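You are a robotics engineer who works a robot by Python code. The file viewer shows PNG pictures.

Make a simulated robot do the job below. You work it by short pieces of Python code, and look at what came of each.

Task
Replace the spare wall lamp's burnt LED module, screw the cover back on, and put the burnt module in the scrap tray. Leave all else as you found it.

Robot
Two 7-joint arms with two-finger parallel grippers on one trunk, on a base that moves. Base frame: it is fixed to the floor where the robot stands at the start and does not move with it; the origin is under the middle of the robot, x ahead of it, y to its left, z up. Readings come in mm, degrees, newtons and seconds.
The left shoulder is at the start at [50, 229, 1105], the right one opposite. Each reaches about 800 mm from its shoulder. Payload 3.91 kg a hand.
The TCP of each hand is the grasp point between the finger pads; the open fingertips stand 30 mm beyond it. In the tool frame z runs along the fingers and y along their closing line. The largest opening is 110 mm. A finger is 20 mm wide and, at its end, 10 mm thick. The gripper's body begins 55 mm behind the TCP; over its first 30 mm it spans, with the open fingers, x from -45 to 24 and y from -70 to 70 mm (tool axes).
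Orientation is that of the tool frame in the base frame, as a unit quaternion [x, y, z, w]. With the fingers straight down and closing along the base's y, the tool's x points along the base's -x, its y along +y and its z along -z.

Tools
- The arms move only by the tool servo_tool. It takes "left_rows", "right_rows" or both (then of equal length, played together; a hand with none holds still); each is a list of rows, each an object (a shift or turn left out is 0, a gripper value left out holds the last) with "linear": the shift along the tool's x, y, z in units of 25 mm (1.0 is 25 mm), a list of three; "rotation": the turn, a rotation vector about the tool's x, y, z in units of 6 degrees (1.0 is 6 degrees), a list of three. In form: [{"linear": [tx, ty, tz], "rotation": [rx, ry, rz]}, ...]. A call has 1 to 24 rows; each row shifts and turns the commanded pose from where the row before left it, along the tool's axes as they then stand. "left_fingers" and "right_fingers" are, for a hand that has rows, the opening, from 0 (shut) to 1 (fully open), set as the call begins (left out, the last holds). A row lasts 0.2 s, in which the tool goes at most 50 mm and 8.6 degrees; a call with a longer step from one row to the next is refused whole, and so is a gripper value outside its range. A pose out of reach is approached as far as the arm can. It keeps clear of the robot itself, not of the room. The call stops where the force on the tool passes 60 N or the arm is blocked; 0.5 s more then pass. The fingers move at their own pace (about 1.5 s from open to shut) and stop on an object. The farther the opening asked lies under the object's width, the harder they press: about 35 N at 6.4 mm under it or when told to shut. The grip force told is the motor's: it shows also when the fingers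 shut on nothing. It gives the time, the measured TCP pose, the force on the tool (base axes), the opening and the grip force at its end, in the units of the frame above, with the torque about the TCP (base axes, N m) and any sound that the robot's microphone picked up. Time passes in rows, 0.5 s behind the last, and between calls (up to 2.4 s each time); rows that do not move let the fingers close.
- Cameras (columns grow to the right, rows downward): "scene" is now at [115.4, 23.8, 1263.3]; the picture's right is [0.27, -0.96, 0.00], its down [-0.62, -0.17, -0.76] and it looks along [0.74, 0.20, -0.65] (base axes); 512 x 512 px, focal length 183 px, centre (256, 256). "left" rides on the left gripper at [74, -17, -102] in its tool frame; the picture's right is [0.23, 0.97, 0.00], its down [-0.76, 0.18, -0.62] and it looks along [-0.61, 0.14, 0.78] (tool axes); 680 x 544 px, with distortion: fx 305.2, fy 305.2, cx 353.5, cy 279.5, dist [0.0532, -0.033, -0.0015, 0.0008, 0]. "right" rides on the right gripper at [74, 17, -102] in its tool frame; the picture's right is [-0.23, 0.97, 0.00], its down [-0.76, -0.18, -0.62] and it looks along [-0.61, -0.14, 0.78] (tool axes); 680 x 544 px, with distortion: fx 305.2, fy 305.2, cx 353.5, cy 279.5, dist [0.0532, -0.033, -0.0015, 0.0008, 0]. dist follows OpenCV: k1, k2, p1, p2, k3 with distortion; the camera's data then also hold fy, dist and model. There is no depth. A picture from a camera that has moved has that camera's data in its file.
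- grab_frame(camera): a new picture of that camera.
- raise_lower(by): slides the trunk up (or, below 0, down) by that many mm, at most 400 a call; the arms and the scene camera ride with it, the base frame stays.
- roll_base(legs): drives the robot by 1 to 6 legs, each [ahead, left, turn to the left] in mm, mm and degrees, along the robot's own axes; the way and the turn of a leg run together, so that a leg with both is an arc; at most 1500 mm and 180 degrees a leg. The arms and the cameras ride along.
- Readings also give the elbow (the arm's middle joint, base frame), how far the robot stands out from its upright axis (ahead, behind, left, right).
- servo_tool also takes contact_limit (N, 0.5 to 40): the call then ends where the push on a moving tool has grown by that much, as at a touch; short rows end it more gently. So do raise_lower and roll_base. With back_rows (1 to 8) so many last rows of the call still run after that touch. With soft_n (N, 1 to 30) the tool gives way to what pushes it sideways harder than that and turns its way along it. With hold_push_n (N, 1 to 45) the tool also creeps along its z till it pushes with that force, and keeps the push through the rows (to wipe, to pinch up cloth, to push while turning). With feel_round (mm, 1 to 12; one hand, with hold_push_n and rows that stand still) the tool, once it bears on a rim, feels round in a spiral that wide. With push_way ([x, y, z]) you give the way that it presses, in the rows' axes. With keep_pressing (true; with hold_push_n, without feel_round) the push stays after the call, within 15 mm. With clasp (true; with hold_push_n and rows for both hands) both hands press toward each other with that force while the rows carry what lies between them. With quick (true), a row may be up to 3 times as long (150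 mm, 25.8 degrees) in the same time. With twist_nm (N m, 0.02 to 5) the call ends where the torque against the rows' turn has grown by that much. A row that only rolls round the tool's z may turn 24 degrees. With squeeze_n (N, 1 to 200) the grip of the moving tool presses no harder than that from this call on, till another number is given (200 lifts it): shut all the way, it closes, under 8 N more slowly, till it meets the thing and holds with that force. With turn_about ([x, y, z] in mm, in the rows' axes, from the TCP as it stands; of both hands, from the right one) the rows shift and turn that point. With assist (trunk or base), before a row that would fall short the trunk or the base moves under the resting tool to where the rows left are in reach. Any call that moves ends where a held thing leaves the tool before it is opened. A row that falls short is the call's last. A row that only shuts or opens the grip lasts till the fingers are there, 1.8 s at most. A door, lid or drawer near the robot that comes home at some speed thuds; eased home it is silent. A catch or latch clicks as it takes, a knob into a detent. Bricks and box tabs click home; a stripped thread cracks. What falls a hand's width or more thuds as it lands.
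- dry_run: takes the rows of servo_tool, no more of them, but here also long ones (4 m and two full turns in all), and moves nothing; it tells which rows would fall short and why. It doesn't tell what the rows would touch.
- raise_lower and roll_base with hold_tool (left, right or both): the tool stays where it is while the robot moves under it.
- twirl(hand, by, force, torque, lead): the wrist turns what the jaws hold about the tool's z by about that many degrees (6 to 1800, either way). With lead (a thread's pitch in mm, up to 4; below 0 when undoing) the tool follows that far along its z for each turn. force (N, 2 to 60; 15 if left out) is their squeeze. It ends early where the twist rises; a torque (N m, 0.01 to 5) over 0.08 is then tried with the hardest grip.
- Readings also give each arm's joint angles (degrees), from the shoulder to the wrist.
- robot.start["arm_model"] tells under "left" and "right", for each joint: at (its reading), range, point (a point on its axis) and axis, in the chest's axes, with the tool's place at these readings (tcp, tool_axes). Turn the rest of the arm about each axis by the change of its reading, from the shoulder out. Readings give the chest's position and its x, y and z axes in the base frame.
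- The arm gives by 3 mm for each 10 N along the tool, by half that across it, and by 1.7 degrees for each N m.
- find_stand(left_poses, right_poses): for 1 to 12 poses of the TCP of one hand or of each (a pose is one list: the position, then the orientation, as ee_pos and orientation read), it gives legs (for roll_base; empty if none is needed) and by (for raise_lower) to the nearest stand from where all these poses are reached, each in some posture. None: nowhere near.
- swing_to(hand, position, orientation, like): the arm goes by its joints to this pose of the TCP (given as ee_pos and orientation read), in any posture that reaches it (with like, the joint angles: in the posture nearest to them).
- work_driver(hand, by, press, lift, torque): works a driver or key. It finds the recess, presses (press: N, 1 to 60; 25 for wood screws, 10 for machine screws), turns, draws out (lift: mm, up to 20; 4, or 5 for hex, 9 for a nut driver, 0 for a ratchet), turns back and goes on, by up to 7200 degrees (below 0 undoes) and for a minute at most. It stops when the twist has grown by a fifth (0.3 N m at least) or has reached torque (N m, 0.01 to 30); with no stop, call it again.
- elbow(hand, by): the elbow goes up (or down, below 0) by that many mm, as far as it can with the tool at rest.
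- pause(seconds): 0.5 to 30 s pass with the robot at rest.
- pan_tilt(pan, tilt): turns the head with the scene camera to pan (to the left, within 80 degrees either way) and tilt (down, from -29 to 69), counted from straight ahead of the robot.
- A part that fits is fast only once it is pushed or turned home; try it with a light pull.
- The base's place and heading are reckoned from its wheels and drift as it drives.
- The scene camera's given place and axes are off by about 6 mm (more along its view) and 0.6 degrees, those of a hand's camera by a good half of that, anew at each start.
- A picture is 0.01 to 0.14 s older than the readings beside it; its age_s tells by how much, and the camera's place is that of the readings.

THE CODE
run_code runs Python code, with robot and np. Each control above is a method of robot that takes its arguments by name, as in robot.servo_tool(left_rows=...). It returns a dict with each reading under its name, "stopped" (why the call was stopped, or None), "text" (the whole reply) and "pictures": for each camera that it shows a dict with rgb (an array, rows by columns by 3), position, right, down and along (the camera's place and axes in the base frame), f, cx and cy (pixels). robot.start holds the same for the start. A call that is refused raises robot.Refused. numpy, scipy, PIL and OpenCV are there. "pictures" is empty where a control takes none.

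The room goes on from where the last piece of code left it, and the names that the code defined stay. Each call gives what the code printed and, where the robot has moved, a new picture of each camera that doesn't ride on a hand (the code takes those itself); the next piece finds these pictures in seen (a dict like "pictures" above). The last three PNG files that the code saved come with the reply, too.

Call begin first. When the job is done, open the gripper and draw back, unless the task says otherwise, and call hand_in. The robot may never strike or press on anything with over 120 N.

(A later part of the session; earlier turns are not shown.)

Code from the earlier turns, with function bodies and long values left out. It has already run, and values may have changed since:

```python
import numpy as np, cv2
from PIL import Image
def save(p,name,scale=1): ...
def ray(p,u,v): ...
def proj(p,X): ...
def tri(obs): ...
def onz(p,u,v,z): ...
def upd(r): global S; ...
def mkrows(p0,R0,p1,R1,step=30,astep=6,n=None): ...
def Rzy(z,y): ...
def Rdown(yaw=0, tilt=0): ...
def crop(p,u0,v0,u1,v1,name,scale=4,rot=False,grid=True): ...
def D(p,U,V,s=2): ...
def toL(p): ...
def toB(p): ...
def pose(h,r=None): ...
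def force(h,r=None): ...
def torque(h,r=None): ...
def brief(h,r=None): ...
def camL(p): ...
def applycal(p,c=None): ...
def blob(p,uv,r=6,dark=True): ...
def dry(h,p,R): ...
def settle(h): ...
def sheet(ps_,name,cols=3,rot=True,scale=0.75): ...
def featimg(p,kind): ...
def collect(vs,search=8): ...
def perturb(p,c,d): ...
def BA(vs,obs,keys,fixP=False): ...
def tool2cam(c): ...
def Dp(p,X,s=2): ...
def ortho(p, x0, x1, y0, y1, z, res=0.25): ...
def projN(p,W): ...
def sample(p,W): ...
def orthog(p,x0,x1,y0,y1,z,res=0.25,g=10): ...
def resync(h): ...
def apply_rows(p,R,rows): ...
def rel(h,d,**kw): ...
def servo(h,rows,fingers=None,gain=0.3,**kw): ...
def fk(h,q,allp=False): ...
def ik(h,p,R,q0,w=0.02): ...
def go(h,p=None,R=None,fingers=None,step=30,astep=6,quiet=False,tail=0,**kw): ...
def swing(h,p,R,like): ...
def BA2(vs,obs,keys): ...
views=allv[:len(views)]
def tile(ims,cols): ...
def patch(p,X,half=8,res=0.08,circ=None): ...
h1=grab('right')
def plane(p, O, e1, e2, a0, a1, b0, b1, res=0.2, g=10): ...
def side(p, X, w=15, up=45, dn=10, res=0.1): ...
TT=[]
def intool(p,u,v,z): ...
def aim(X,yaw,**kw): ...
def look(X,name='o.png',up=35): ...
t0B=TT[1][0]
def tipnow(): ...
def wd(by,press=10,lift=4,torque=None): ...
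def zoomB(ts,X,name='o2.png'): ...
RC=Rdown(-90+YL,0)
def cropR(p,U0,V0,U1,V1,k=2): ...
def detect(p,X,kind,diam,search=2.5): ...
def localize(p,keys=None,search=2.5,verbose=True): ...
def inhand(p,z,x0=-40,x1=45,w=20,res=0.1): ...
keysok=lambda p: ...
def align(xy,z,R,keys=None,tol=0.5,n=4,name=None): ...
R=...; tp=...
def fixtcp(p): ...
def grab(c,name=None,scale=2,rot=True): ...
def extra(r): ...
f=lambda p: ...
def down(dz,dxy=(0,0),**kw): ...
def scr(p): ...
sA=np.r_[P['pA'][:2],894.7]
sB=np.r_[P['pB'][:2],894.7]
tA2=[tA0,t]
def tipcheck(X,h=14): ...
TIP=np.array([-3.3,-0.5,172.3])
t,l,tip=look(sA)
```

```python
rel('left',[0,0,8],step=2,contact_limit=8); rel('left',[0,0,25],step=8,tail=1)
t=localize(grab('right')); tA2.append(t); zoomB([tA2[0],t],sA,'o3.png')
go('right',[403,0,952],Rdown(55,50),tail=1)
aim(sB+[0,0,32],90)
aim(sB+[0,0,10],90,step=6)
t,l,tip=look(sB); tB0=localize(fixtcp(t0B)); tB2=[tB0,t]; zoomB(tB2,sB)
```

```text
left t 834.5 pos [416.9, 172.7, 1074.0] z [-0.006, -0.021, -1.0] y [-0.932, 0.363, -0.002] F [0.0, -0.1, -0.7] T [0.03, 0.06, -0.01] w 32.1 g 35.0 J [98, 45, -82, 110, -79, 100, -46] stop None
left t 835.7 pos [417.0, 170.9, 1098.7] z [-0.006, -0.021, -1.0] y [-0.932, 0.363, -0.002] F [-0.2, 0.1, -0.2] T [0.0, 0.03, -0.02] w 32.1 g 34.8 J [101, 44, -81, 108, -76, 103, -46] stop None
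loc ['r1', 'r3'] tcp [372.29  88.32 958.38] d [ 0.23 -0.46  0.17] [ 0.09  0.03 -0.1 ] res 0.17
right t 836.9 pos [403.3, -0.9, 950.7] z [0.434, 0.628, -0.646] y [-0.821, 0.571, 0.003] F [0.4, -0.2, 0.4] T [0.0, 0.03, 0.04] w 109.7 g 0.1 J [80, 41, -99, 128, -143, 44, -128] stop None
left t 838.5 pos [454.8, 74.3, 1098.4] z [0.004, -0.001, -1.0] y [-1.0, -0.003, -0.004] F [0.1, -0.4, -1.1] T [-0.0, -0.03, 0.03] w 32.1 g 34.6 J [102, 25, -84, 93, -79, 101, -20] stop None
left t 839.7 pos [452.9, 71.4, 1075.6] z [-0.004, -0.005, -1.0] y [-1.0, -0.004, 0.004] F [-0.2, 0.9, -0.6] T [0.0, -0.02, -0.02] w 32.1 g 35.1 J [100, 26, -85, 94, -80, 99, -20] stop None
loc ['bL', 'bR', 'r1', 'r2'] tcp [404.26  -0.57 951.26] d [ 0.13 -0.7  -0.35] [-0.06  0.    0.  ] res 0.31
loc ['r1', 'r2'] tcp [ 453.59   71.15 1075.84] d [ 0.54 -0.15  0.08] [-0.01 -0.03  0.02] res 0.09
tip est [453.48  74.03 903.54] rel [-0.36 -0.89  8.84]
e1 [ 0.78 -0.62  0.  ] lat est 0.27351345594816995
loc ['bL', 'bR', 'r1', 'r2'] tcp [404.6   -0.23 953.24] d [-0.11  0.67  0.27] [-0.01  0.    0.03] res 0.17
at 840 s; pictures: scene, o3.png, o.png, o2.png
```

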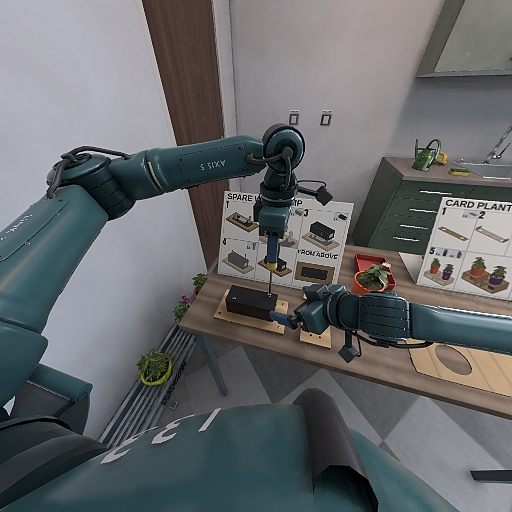

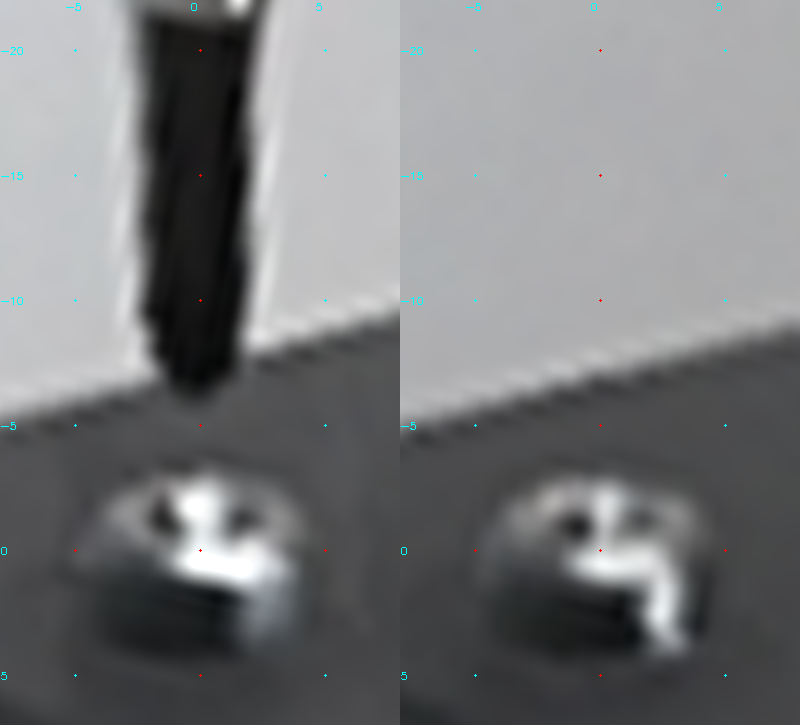

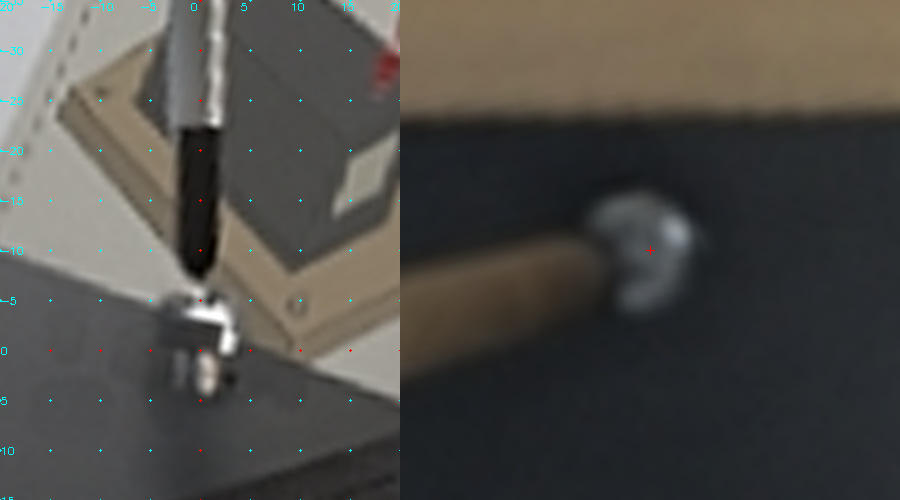

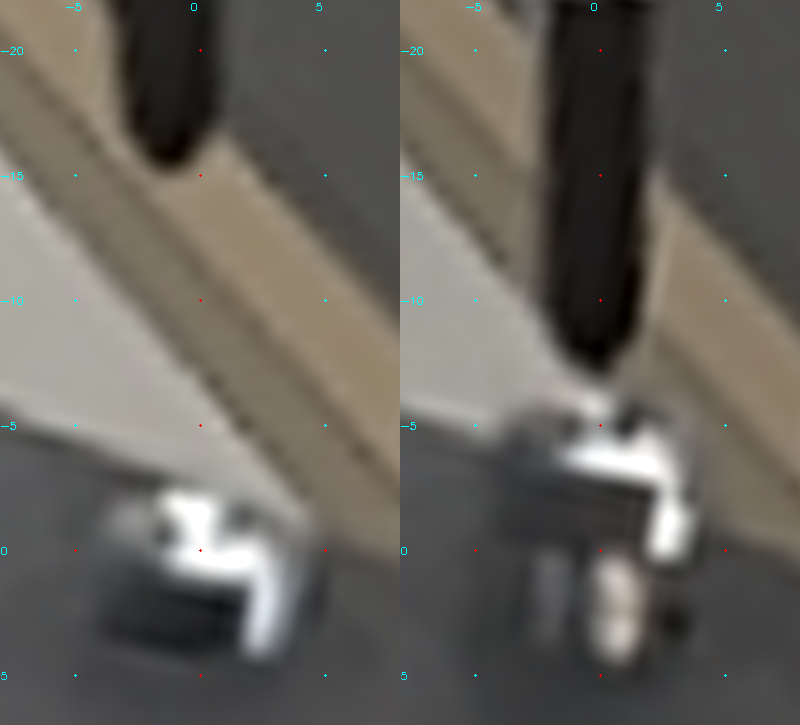

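```python
rel('left',[0.3,0.6,2.0],tail=1)
r=wd(1800)
t,l,tip=look(sB); tB2=[tB0,t]; zoomB(tB2,sB)
```

```text
left t 840.3 pos [454.6, 71.4, 1077.6] z [-0.004, -0.005, -1.0] y [-1.0, -0.004, 0.004] F [0.3, 1.4, -1.0] T [0.0, 0.0, -0.02] w 32.1 g 35.1 J [100, 25, -84, 94, -80, 99, -20] stop None
>> turned: 828.0 | dt 57.3 tip [452.1   76.08 901.37]
left t 897.6 pos [452.8, 76.6, 1073.7] z [-0.022, 0.005, -1.0] y [0.259, 0.966, -0.001] F [-0.5, 0.2, -1.4] T [0.03, -0.0, -0.03] w 32.1 g 34.9 J [96, 26, -81, 94, -82, 102, -125] stop None
loc ['bL', 'bR', 'r1', 'r2'] tcp [404.19  -0.64 951.53] d [ 0.06 -0.78 -0.31] [-0.03 -0.01  0.01] res 0.29
loc ['bL', 'bR', 'r1', 'r2', 'r3'] tcp [ 453.14   76.86 1073.94] d [-0.56  0.99  0.55] [ 0.08  0.05 -0.01] res 0.19
tip est [452.46  76.26 901.61] rel [-1.38  1.33  6.91]
e1 [ 0.78 -0.62  0.  ] lat est -1.9090001469176692
at 898 s; pictures: scene, o.png, o2.png
```

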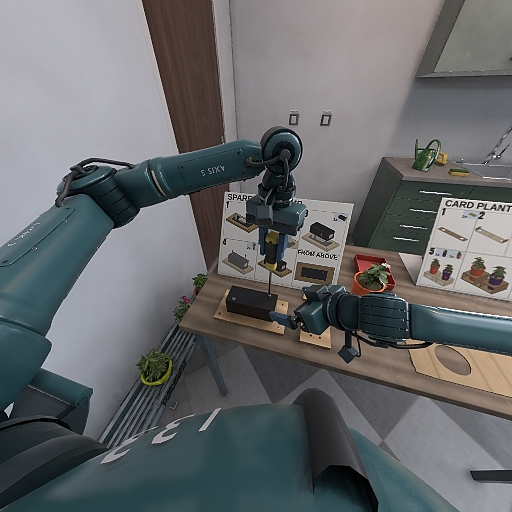

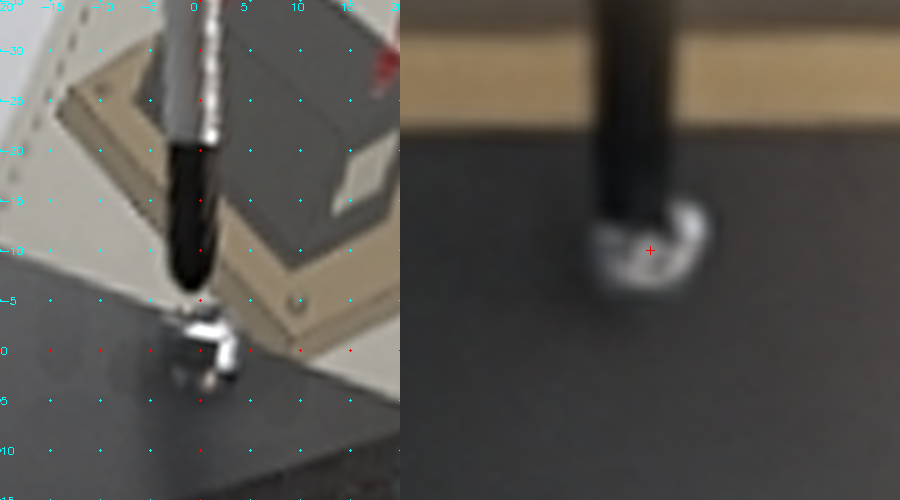

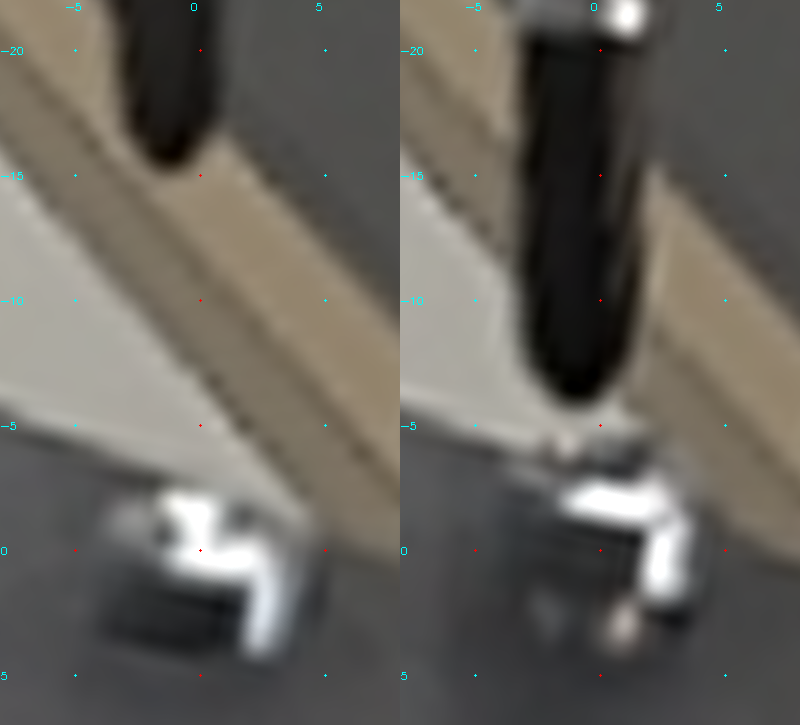

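```python
rel('left',[0,0,4],step=4)
aim(sB+[0,0,10],90); aim(sB+[0,0,8.5],90,step=4)
t,l,tip=look(sB,'o0.png')
r=wd(1500)
t,l,tip=look(sB); tB2.append(t); zoomB(tB2,sB)
```

```text
left t 898.2 pos [451.9, 76.2, 1078.1] z [-0.02, 0.007, -1.0] y [0.259, 0.966, 0.001] F [0.0, -0.1, -0.9] T [0.01, -0.02, 0.01] w 32.1 g 34.9 J [98, 26, -82, 94, -81, 101, -125] stop None
left t 902.3 pos [453.4, 70.8, 1078.4] z [-0.006, 0.002, -1.0] y [-1.0, 0.006, 0.006] F [-1.2, 0.1, -1.8] T [-0.02, -0.0, 0.0] w 32.1 g 34.1 J [102, 25, -87, 94, -78, 97, -21] stop None
left t 903.0 pos [453.8, 71.3, 1074.8] z [-0.003, 0.003, -1.0] y [-1.0, -0.004, 0.003] F [-0.5, 0.2, -0.1] T [0.02, 0.01, -0.01] w 32.1 g 34.9 J [102, 25, -88, 94, -78, 97, -20] stop None
loc ['bL', 'bR', 'r1', 'r2'] tcp [404.31  -0.58 951.23] d [ 0.19 -0.71 -0.4 ] [-0.05  0.    0.  ] res 0.35
loc ['r1', 'r2'] tcp [ 453.86   70.03 1074.49] d [ 0.24 -0.78  0.42] [-0.05 -0.01 -0.02] res 0.17
tip est [453.85  73.54 902.19] rel [ 0.01 -1.39  7.49]
e1 [ 0.78 -0.62  0.  ] lat est 0.8704652509469923
>> turned: 918.0 | dt 55.3 tip [452.19  76.15 898.37]
left t 958.3 pos [453.2, 77.0, 1070.7] z [-0.024, 0.003, -1.0] y [0.254, 0.967, -0.003] F [0.2, -0.2, -0.7] T [0.02, -0.01, -0.01] w 32.1 g 35.2 J [96, 26, -82, 95, -82, 101, -125] stop None
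loc ['bL', 'bR', 'r1', 'r2'] tcp [404.14  -0.64 951.49] d [ 0.02 -0.78 -0.25] [-0.04 -0.01  0.01] res 0.21
loc ['bL', 'bR', 'r1', 'r2', 'r3'] tcp [ 453.09   77.25 1071.87] d [1.03 0.97 0.63] [ 0.08 -0.04  0.06] res 0.2
tip est [452.3   76.27 899.54] rel [-1.54  1.35  4.84]
e1 [ 0.78 -0.62  0.  ] lat est -2.045155886319791
at 958 s; pictures: scene, o0.png, o.png, o2.png
```

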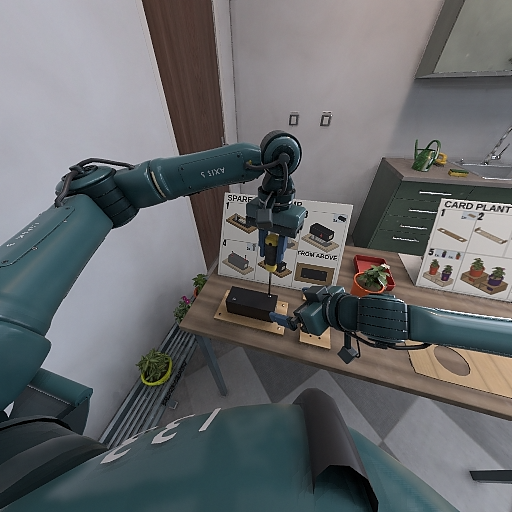

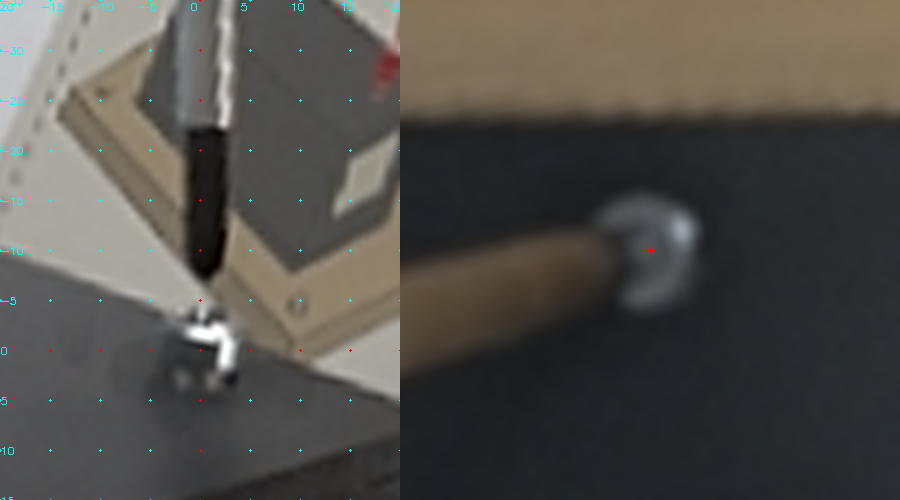

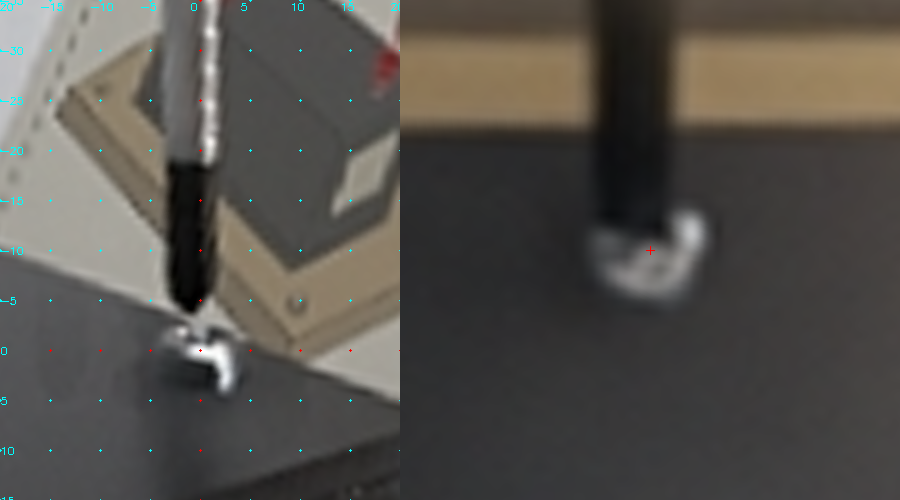

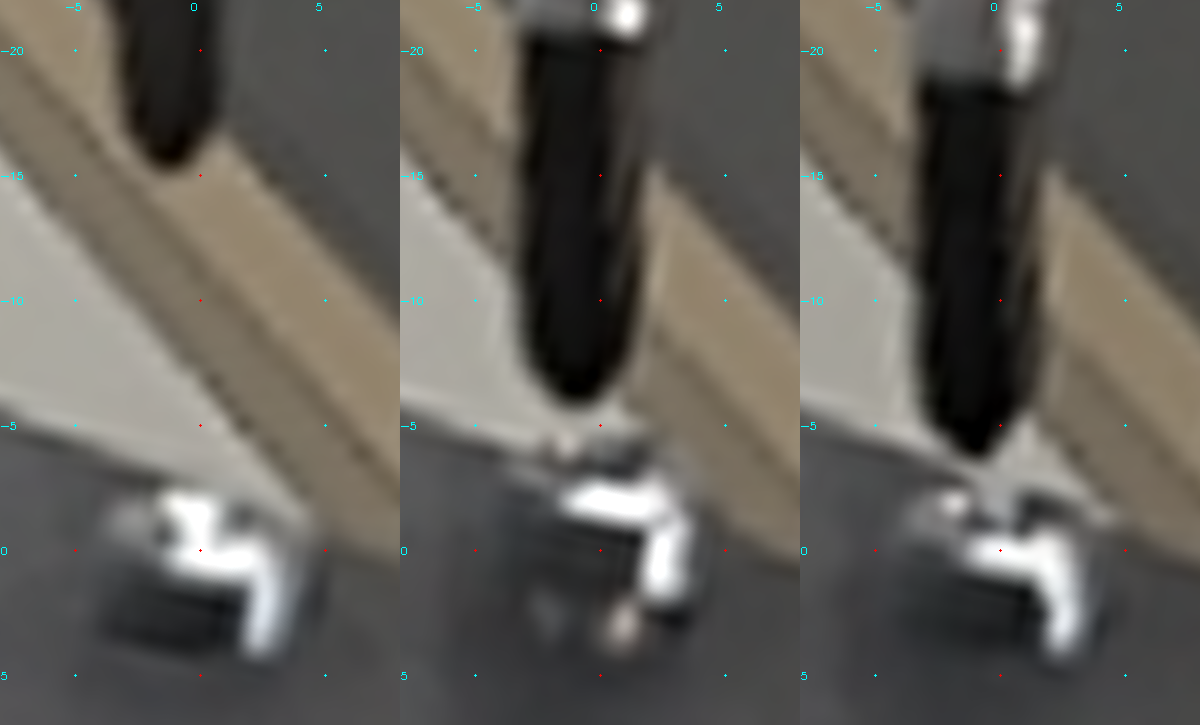

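```python
rel('left',[0,0,4],step=4)
aim(sB+[0,0,8],90); aim(sB+[0,0,6.5],90,step=4)
t,l,tip=look(sB,'o0.png')
r=wd(720)
t,l,tip=look(sB); tB2.append(t); zoomB([tB2[0]]+tB2[-2:],sB)
```

```text
left t 958.9 pos [454.2, 78.1, 1077.6] z [-0.024, 0.003, -1.0] y [0.256, 0.967, -0.004] F [0.0, 0.4, -1.6] T [-0.01, -0.0, 0.01] w 32.1 g 34.6 J [97, 26, -82, 94, -82, 102, -125] stop None
left t 963.0 pos [454.5, 68.5, 1075.3] z [-0.002, 0.01, -1.0] y [-1.0, -0.001, 0.002] F [0.6, -0.2, -2.0] T [-0.01, -0.0, 0.04] w 32.1 g 35.3 J [101, 25, -86, 94, -80, 98, -20] stop None
left t 963.8 pos [451.8, 71.2, 1073.3] z [0.0, 0.0, -1.0] y [-1.0, 0.002, 0.0] F [-0.1, -0.1, -0.7] T [0.04, -0.02, 0.0] w 32.1 g 35.5 J [100, 26, -86, 95, -80, 97, -20] stop None
loc ['bL', 'bR', 'r1', 'r2'] tcp [404.28  -0.73 951.18] d [ 0.11 -0.67 -0.36] [-0.04 -0.01  0.02] res 0.29
loc ['r1', 'r2'] tcp [ 453.19   70.14 1073.95] d [ 0.35 -1.29  0.05] [-0.07 -0.02 -0.03] res 0.18
tip est [453.88  73.12 901.64] rel [ 0.04 -1.8   6.94]
e1 [ 0.78 -0.62  0.  ] lat est 1.1538603794109388
>> turned: 221.0
stopped: the twist has grown | dt 28.8 tip [454.66  76.58 894.37]
left t 992.6 pos [454.9, 75.4, 1066.7] z [0.018, 0.004, -1.0] y [-0.014, -1.0, -0.004] F [-0.7, -0.2, -0.1] T [-0.02, 0.04, -0.02] w 31.7 g 35.1 J [106, 26, -95, 96, -77, 90, 69] stop the twist has grown
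loc ['bL', 'bR', 'r1', 'r2'] tcp [404.51  -0.53 951.08] d [ 0.28 -0.68 -0.45] [-0.06  0.    0.  ] res 0.17
loc ['bL', 'bR', 'r1'] tcp [ 454.58   74.41 1065.22] d [ 0.71 -0.78 -0.13] [-0.02 -0.03  0.06] res 0.18
tip est [454.85  75.27 892.89] rel [ 1.01  0.35 -1.81]
e1 [ 0.78 -0.62  0.  ] lat est 0.5705476821820679
at 993 s; pictures: scene, o0.png, o.png, o2.png
```

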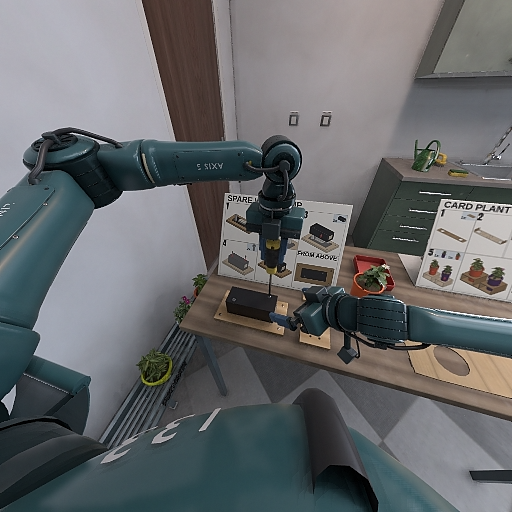

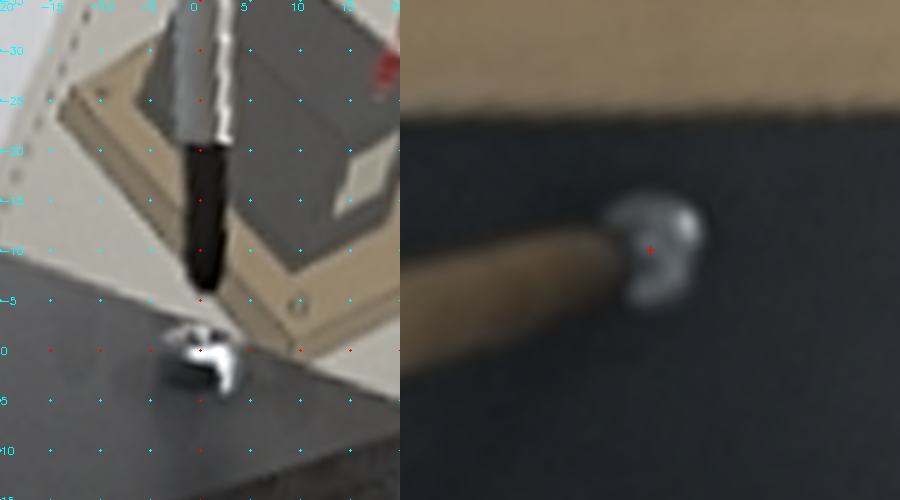

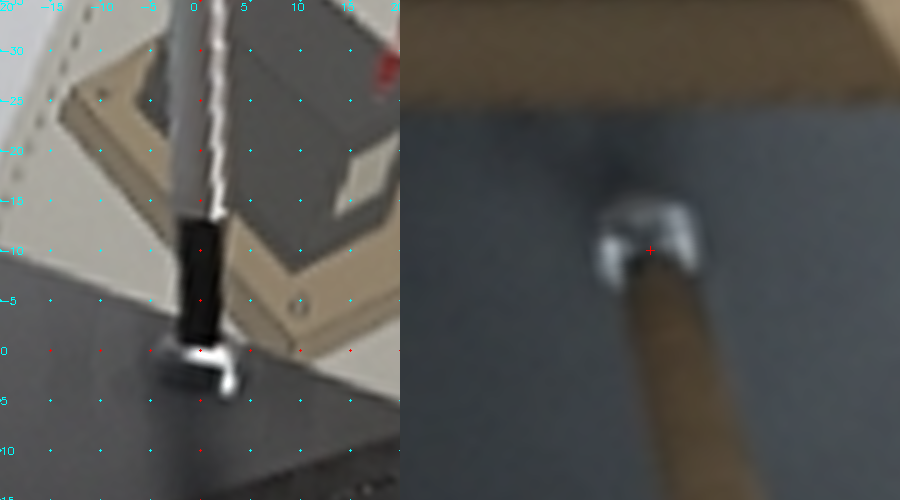

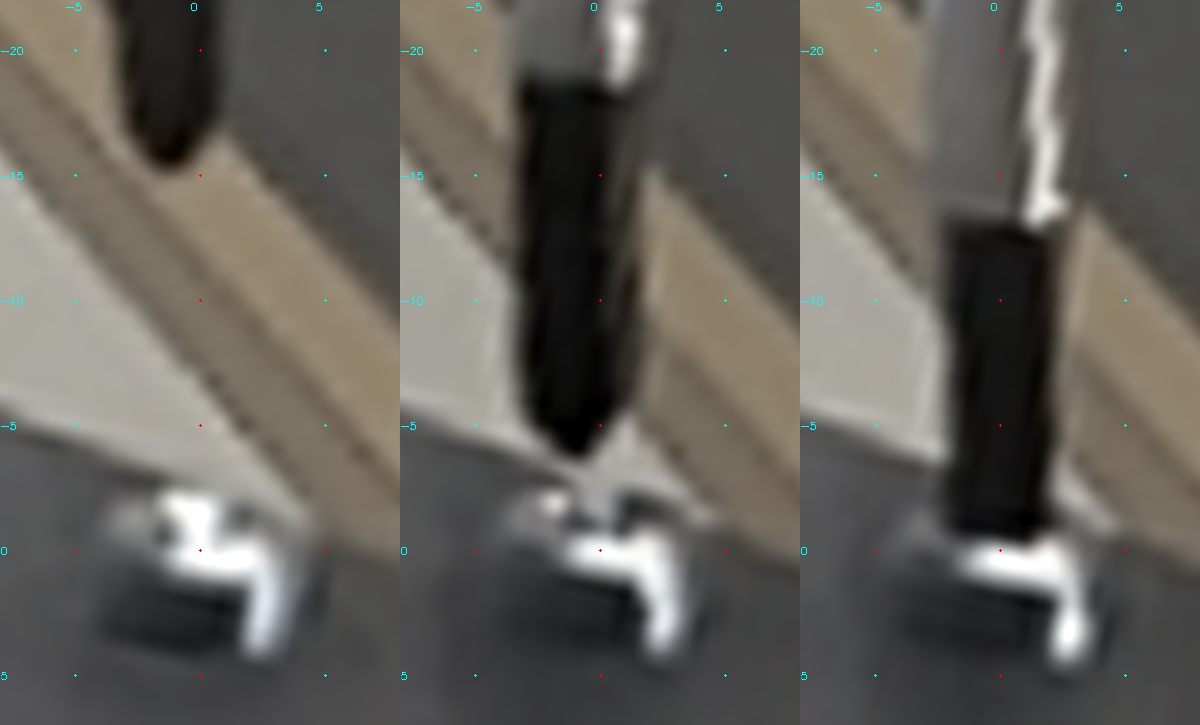

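```python
rel('left',[0,0,8],step=2,contact_limit=8); rel('left',[0,0,45],step=10)
t=localize(grab('right')); f3=t
go('left',[350,330,1140],Rdown(60,0))
go('right',[410,60,985],Rdown(20,10))
go('right',[410,60,980],Rdown(0,-10),tail=2); f4=localize(grab('right'))
go('right',[435,122,940],RC,tail=2); f5=localize(grab('right','t.png'))
go('right',[435,40,940],RC,tail=2); f6=localize(grab('right'))
v2=localize(fixtcp(views[2]))
ims=[patch(p,X,half=7,res=0.05) for X,ps_ in ((sA,(v2,f4,f5)),(sB,(v2,f4,f6))) for p in ps_]
Image.fromarray(tile(ims,3)).save('o.png')
Image.fromarray(np.hstack([cropR(tB0,360,660,780,1010,1.7),cropR(f3,360,660,780,1010,1.7)])).save('o2.png')
```

```text
left t 993.7 pos [454.3, 76.3, 1073.7] z [0.02, 0.004, -1.0] y [-0.014, -1.0, -0.004] F [0.4, -0.0, -0.4] T [0.03, -0.0, 0.0] w 31.7 g 35.1 J [106, 26, -94, 96, -76, 91, 68] stop None
left t 995.2 pos [453.4, 74.6, 1117.6] z [0.02, 0.004, -1.0] y [-0.014, -1.0, -0.004] F [-0.3, 0.3, -0.9] T [-0.03, -0.02, 0.0] w 31.7 g 34.9 J [110, 25, -91, 92, -72, 96, 67] stop None
loc ['bL', 'bR', 'r1', 'r2'] tcp [404.51  -0.6  951.04] d [ 0.17 -0.68 -0.37] [-0.05 -0.01  0.01] res 0.11
left t 999.6 pos [349.4, 327.7, 1139.6] z [0.001, 0.008, -1.0] y [-0.866, 0.5, 0.003] F [-0.1, -0.0, -0.9] T [-0.04, 0.03, -0.01] w 31.7 g 35.3 J [109, 72, -78, 116, -71, 114, -72] stop None
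right t 1001.8 pos [412.1, 61.2, 985.1] z [0.16, 0.055, -0.986] y [-0.338, 0.941, -0.002] F [0.5, -0.2, 0.2] T [0.02, 0.0, -0.03] w 109.7 g 0.1 J [93, 8, -91, 98, -97, 86, -109] stop None
right t 1003.4 pos [410.1, 58.7, 978.3] z [-0.174, 0.002, -0.985] y [0.001, 1.0, 0.002] F [-0.6, 1.2, 0.3] T [0.01, -0.03, 0.02] w 109.7 g 0.1 J [89, 4, -88, 82, -81, 94, -101] stop None
loc ['bL', 'bR', 'r1', 'r2', 'r3'] tcp [411.04  59.6  979.  ] d [ 0.3   0.76 -0.5 ] [ 0.02 -0.01 -0.07] res 0.17
right t 1007.1 pos [436.3, 121.3, 939.8] z [-0.002, 0.001, -1.0] y [1.0, 0.008, -0.002] F [-0.2, 0.2, 0.4] T [0.03, -0.0, 0.02] w 109.7 g 0.2 J [89, -8, -94, 70, -90, 86, -12] stop None
loc ['r1', 'r3'] tcp [436.77 121.32 940.69] d [-0.71 -0.59 -0.59] [-0.03  0.01 -0.1 ] res 0.18
right t 1008.4 pos [435.5, 38.8, 941.1] z [-0.002, 0.001, -1.0] y [1.0, 0.011, -0.002] F [-0.5, 0.2, 0.5] T [-0.02, -0.0, -0.02] w 109.7 g 0.1 J [89, 8, -95, 87, -90, 85, -11] stop None
loc ['bR', 'r1'] tcp [435.53  39.3  940.61] d [-0.08 -1.36 -0.02] [-0.01  0.01 -0.02] res 0.1
loc ['bL', 'bR', 'r1', 'r2', 'r3'] tcp [408.96  59.17 980.7 ] d [-0.09  0.68 -0.8 ] [-0.01 -0.    0.07] res 0.23
at 1008 s; pictures: scene, t.png, o.png, o2.png
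```

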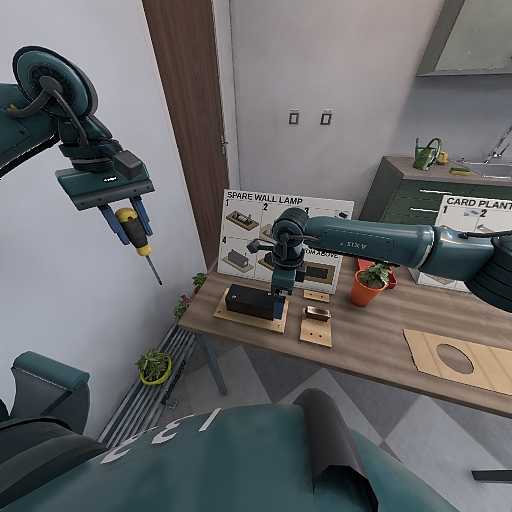

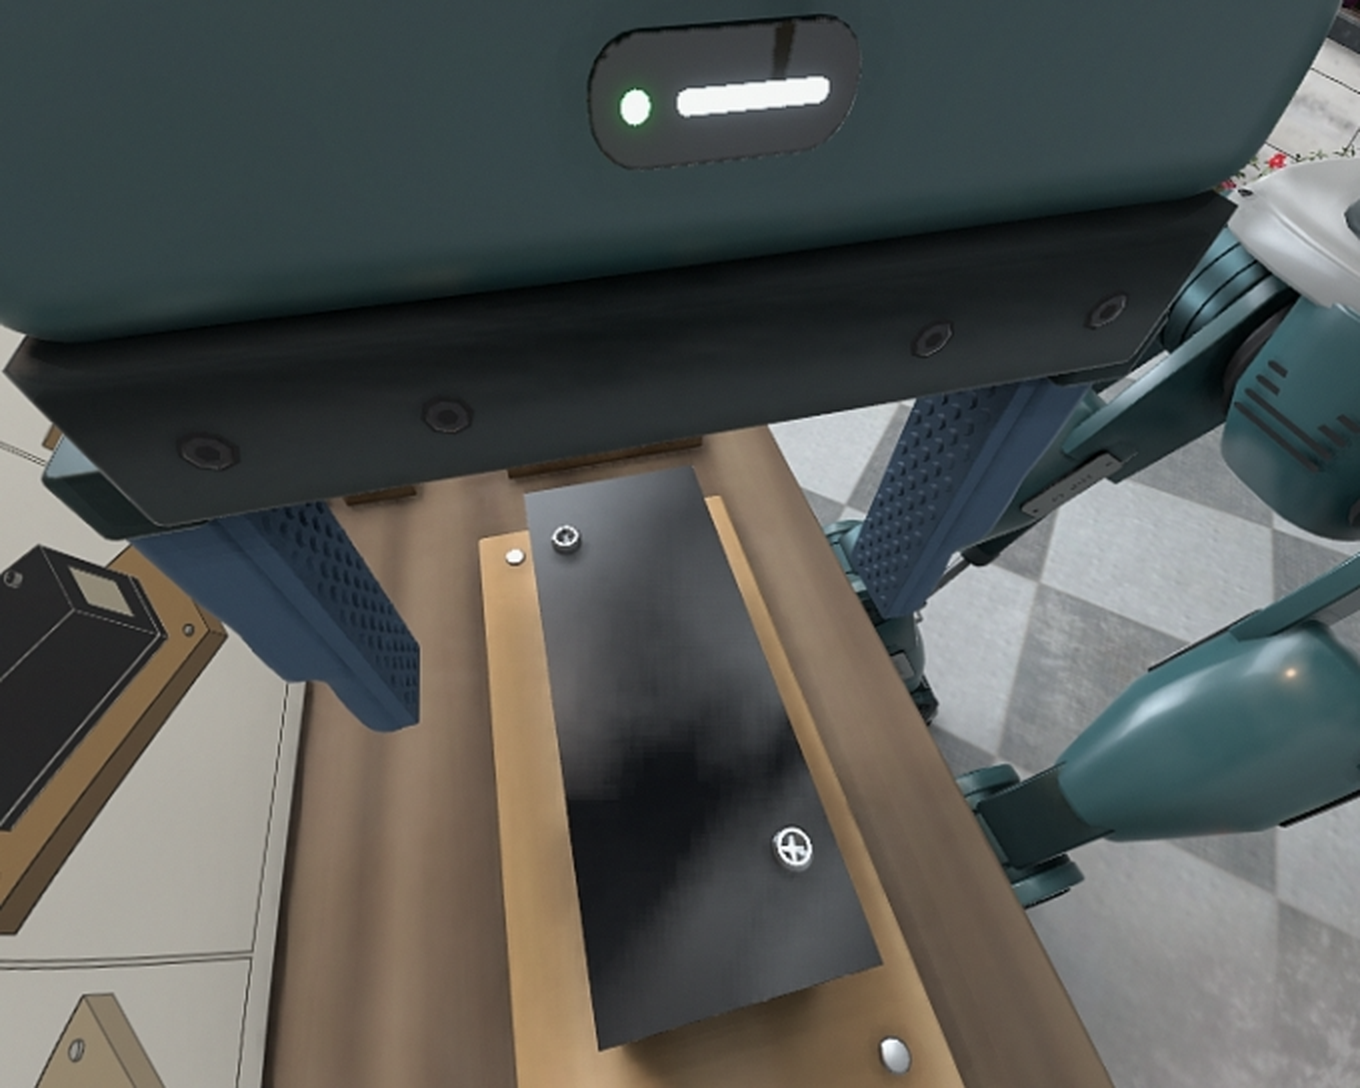

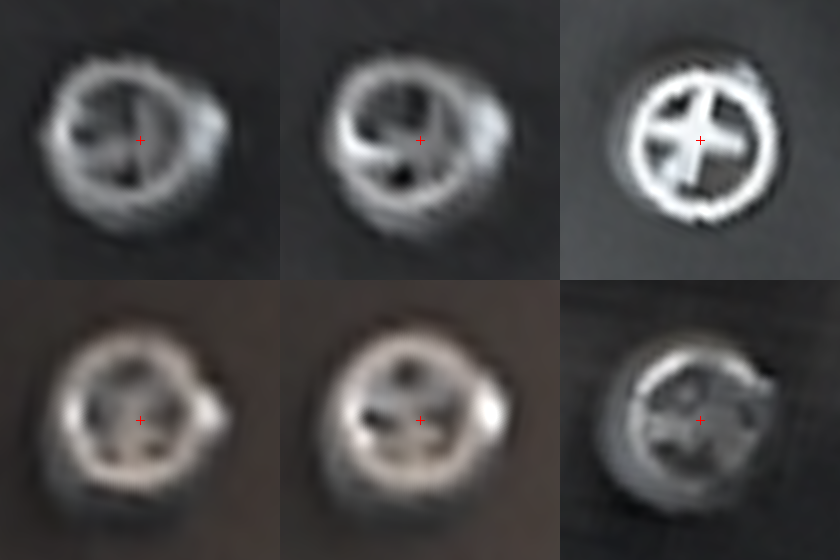

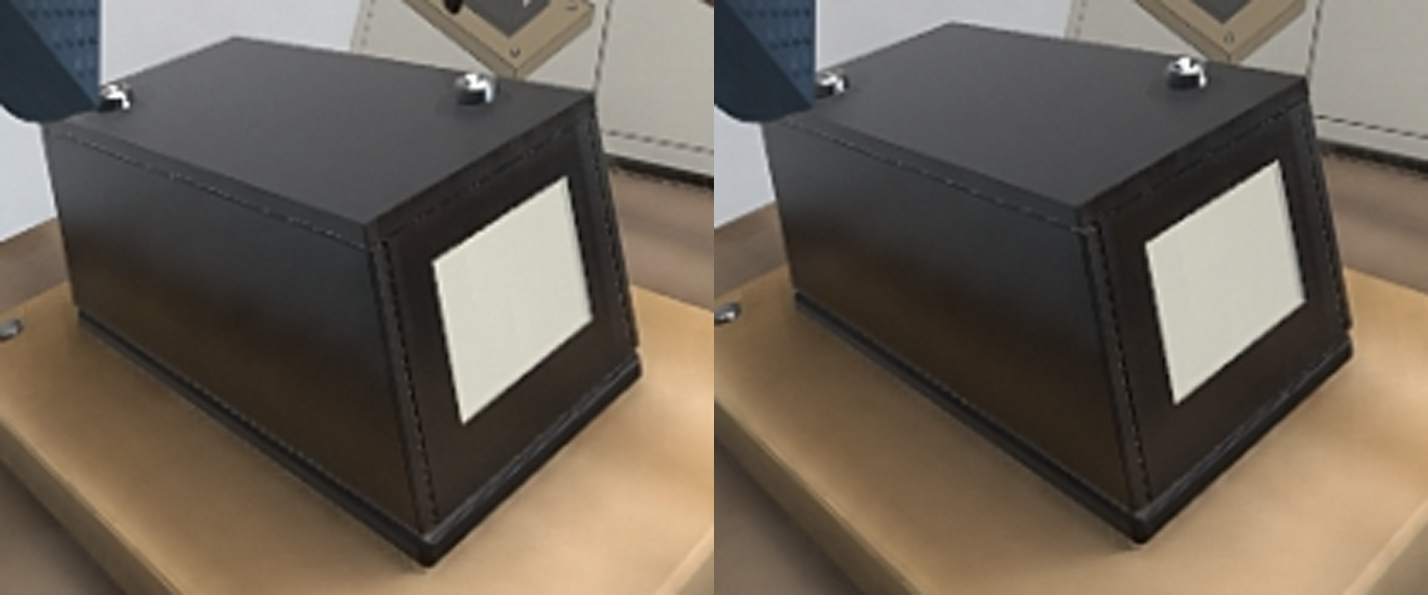

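```python
go('right',[420,-60,1020],RC)
go('right',[410,-200,1050],Rdown(0,20),fingers=0.55)
RH=Rdown(50,85.7); PH=np.array([420.3,-121.0,1031.])
go('right',PH+RH.apply([0,0,-55]),RH,tail=1)
go('left',[430.3,-107.6,1110],Rdown(50,0))
go('left',[430.6,-107.2,1077],Rdown(50,0),step=8,tail=2)
hb=grab('right','t.png')
tp,R=pose('left'); M=R.as_matrix()
print(RH.inv().apply(tp+R.apply(TIP*46/172.3)-PH))
```

```text
right t 1009.9 pos [418.8, -61.3, 1020.0] z [-0.002, 0.001, -1.0] y [1.0, 0.011, -0.002] F [-0.3, -0.6, -0.5] T [-0.02, -0.0, 0.0] w 109.7 g 0.1 J [97, 26, -89, 104, -83, 92, -13] stop None
right t 1013.6 pos [411.4, -199.5, 1049.5] z [0.345, -0.003, -0.939] y [-0.001, 1.0, -0.003] F [-0.1, -1.2, -0.3] T [-0.04, 0.01, -0.01] w 60.0 g 0.0 J [101, 57, -88, 128, -98, 89, -108] stop None
right t 1015.1 pos [403.4, -185.0, 1043.6] z [0.65, 0.334, -0.683] y [-0.344, 0.93, 0.128] F [0.4, -0.3, -0.1] T [-0.0, 0.01, -0.04] w 60.0 g 0.1 J [91, 74, -88, 144, -123, 58, -118] stop None
]
right hand out of reach, approached as far as the arm can: row 7 (row 7: joint 4 at its end (1 is at the shoulder); short by 4.0 mm and 5.0 degrees)
right joints allow a turn about the tool's z of: [290.0, -60.0]
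trunk travel left (down, up): [-380.0, 123.0]
robot x, y, heading: [123.4, 114.5, -11.6]
stands out: [440.0, 295.0, 585.0, 579.0]
chest position: [124.1, 111.1, 1163.1]
chest axes: [[0.9803, -0.1977, -0.0001], [0.1977, 0.9803, -0.0001], [0.0001, 0.0, 1.0]]
head pan, tilt: [15.4, 40.3]
Traceback (most recent call last):
  File "code83", line 5, in <module>
    go('right',PH+RH.apply([0,0,-55]),RH,tail=1)
    ~~^^^^^^^^^^^^^^^^^^^^^^^^^^^^^^^^^^^^^^^^^^
  File "code21", line 12, in go
    brief(h); print(r['text'][-500:]); raise RuntimeError('short')
                                       ^^^^^^^^^^^^^^^^^^^^^^^^^^^
RuntimeError: short
at 1015 s; pictures: scene
```

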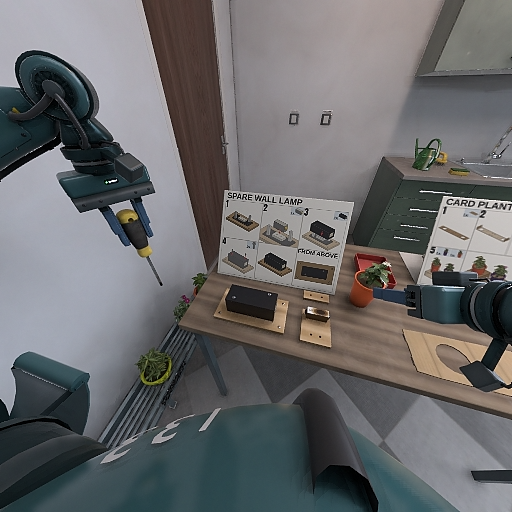

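```python
resync('right')
go('right',[425,-140,1040],Rdown(35,52))
go('right',PH,RH)
go('right',PH+RH.apply([0,0,-50]),RH,tail=1,step=15)
go('left',[430.3,-70,1120],Rdown(50,0))
go('left',[430.6,-107.2,1100],Rdown(50,0),step=12)
go('left',[430.6,-107.2,1077],Rdown(50,0),step=8,tail=2)
hb=grab('right','t.png')
tp,R=pose('left'); M=R.as_matrix()
print(RH.inv().apply(tp+R.apply(TIP*46/172.3)-PH))
```

```text
right t 1016.2 pos [425.1, -139.7, 1038.9] z [0.644, 0.451, -0.617] y [-0.574, 0.819, -0.0] F [-0.6, -0.0, 0.5] T [0.0, -0.01, -0.02] w 60.0 g 0.0 J [89, 66, -91, 139, -131, 50, -128] stop None
right t 1018.1 pos [420.3, -122.7, 1030.2] z [0.642, 0.763, -0.077] y [-0.765, 0.644, -0.002] F [0.2, 0.6, 0.0] T [0.01, -0.03, -0.03] w 60.0 g 0.1 J [22, 66, -44, 134, -165, 9, -134] stop None
right t 1019.3 pos [388.0, -158.3, 1035.6] z [0.642, 0.763, -0.078] y [-0.765, 0.644, -0.001] F [0.4, -0.8, 0.0] T [-0.02, 0.02, -0.03] w 60.0 g 0.0 J [-3, 75, -20, 139, -165, 2, -131] stop None
left t 1022.6 pos [429.5, -71.7, 1121.0] z [0.004, 0.0, -1.0] y [-0.768, 0.641, -0.003] F [0.2, -0.1, -0.8] T [-0.03, -0.02, -0.04] w 31.7 g 35.1 J [110, 1, -87, 76, -72, 98, -53] stop None
left t 1023.8 pos [429.9, -107.6, 1100.8] z [0.004, 0.0, -1.0] y [-0.768, 0.641, -0.003] F [0.6, -0.5, -1.2] T [-0.02, -0.02, -0.01] w 31.7 g 34.5 J [108, -6, -88, 70, -74, 96, -53] stop None
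left t 1024.9 pos [430.2, -106.0, 1076.3] z [0.003, -0.001, -1.0] y [-0.769, 0.639, -0.003] F [-0.1, -0.3, -1.1] T [0.0, 0.0, -0.03] w 31.7 g 34.8 J [106, -5, -89, 72, -75, 94, -52] stop None
[-0.71  1.86 18.79]
at 1025 s; pictures: scene, t.png
```

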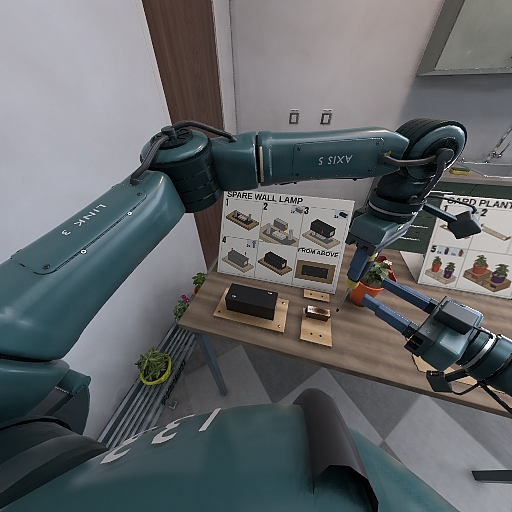

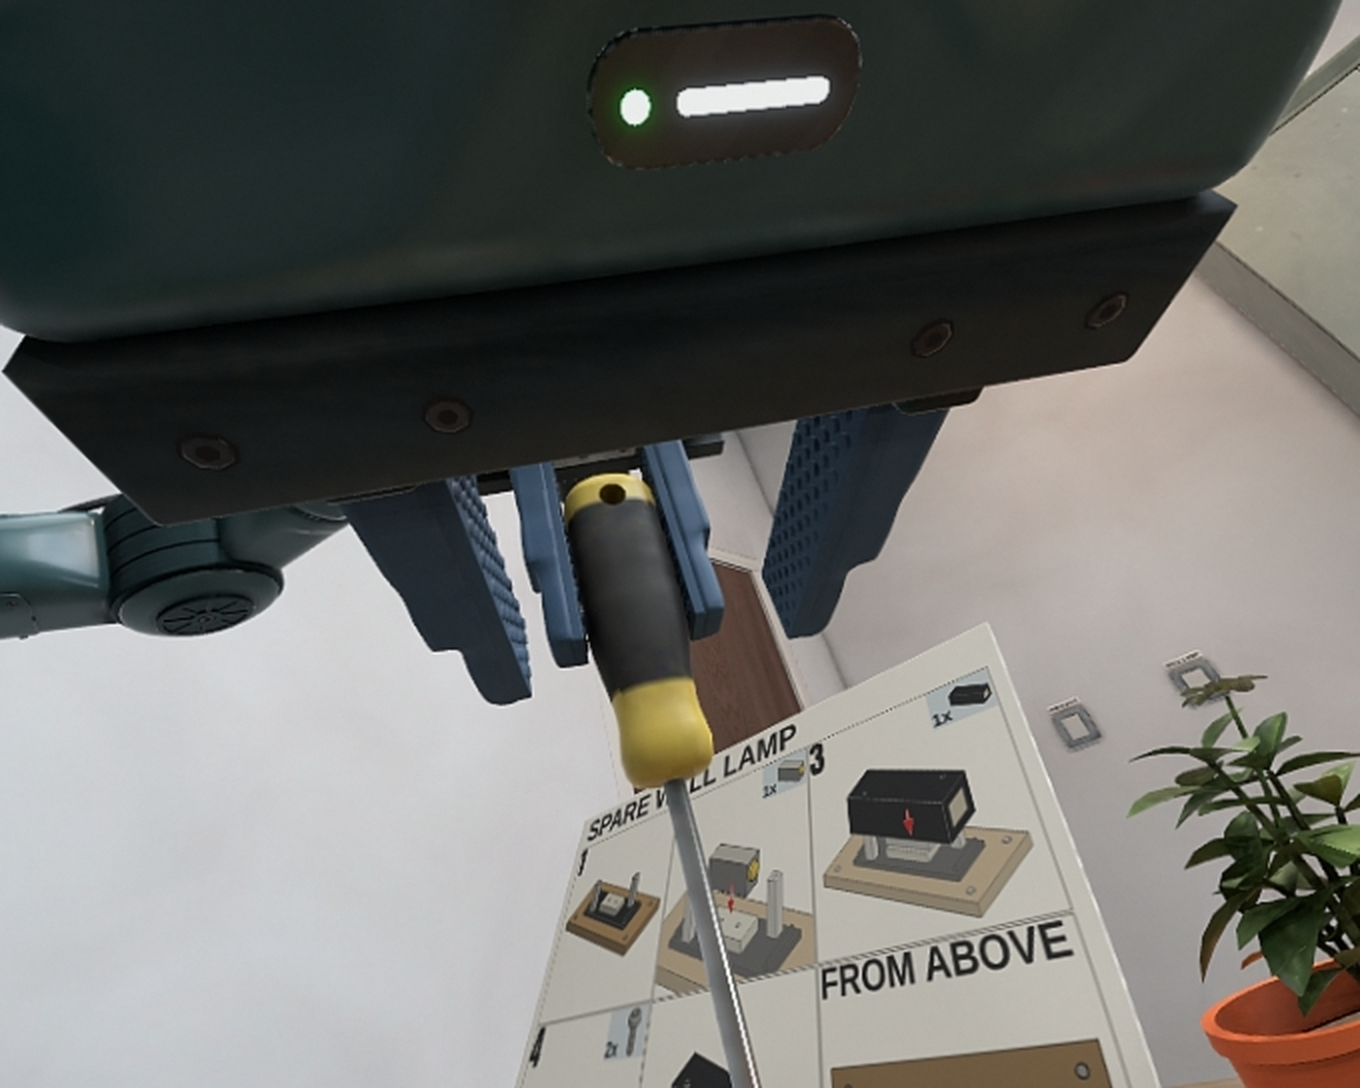

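```python
go('right',PH+RH.apply([0.5,0.5,0.5]),RH,step=6,contact_limit=5,tail=2)
hc=grab('right','t.png')
def drv(p):
    q=applycal(fixtcp(dict(p))); tp,R=q['tcp']; M=R.as_matrix()
    return plane(q,tp+M[:,2]*18,M[:,0]+0.075*M[:,2],M[:,1],-55,90,-25,25,0.15)
Image.fromarray(np.vstack([drv(h1),drv(hc)])).save('o.png')
```

```text
right t 1027.4 pos [418.3, -119.3, 1030.2] z [0.642, 0.764, -0.069] y [-0.766, 0.643, -0.006] F [-0.1, 0.1, 0.0] T [0.02, -0.03, -0.01] w 60.0 g 0.1 J [19, 64, -38, 135, -151, 11, -149] stop None
at 1027 s; pictures: scene, t.png, o.png
```

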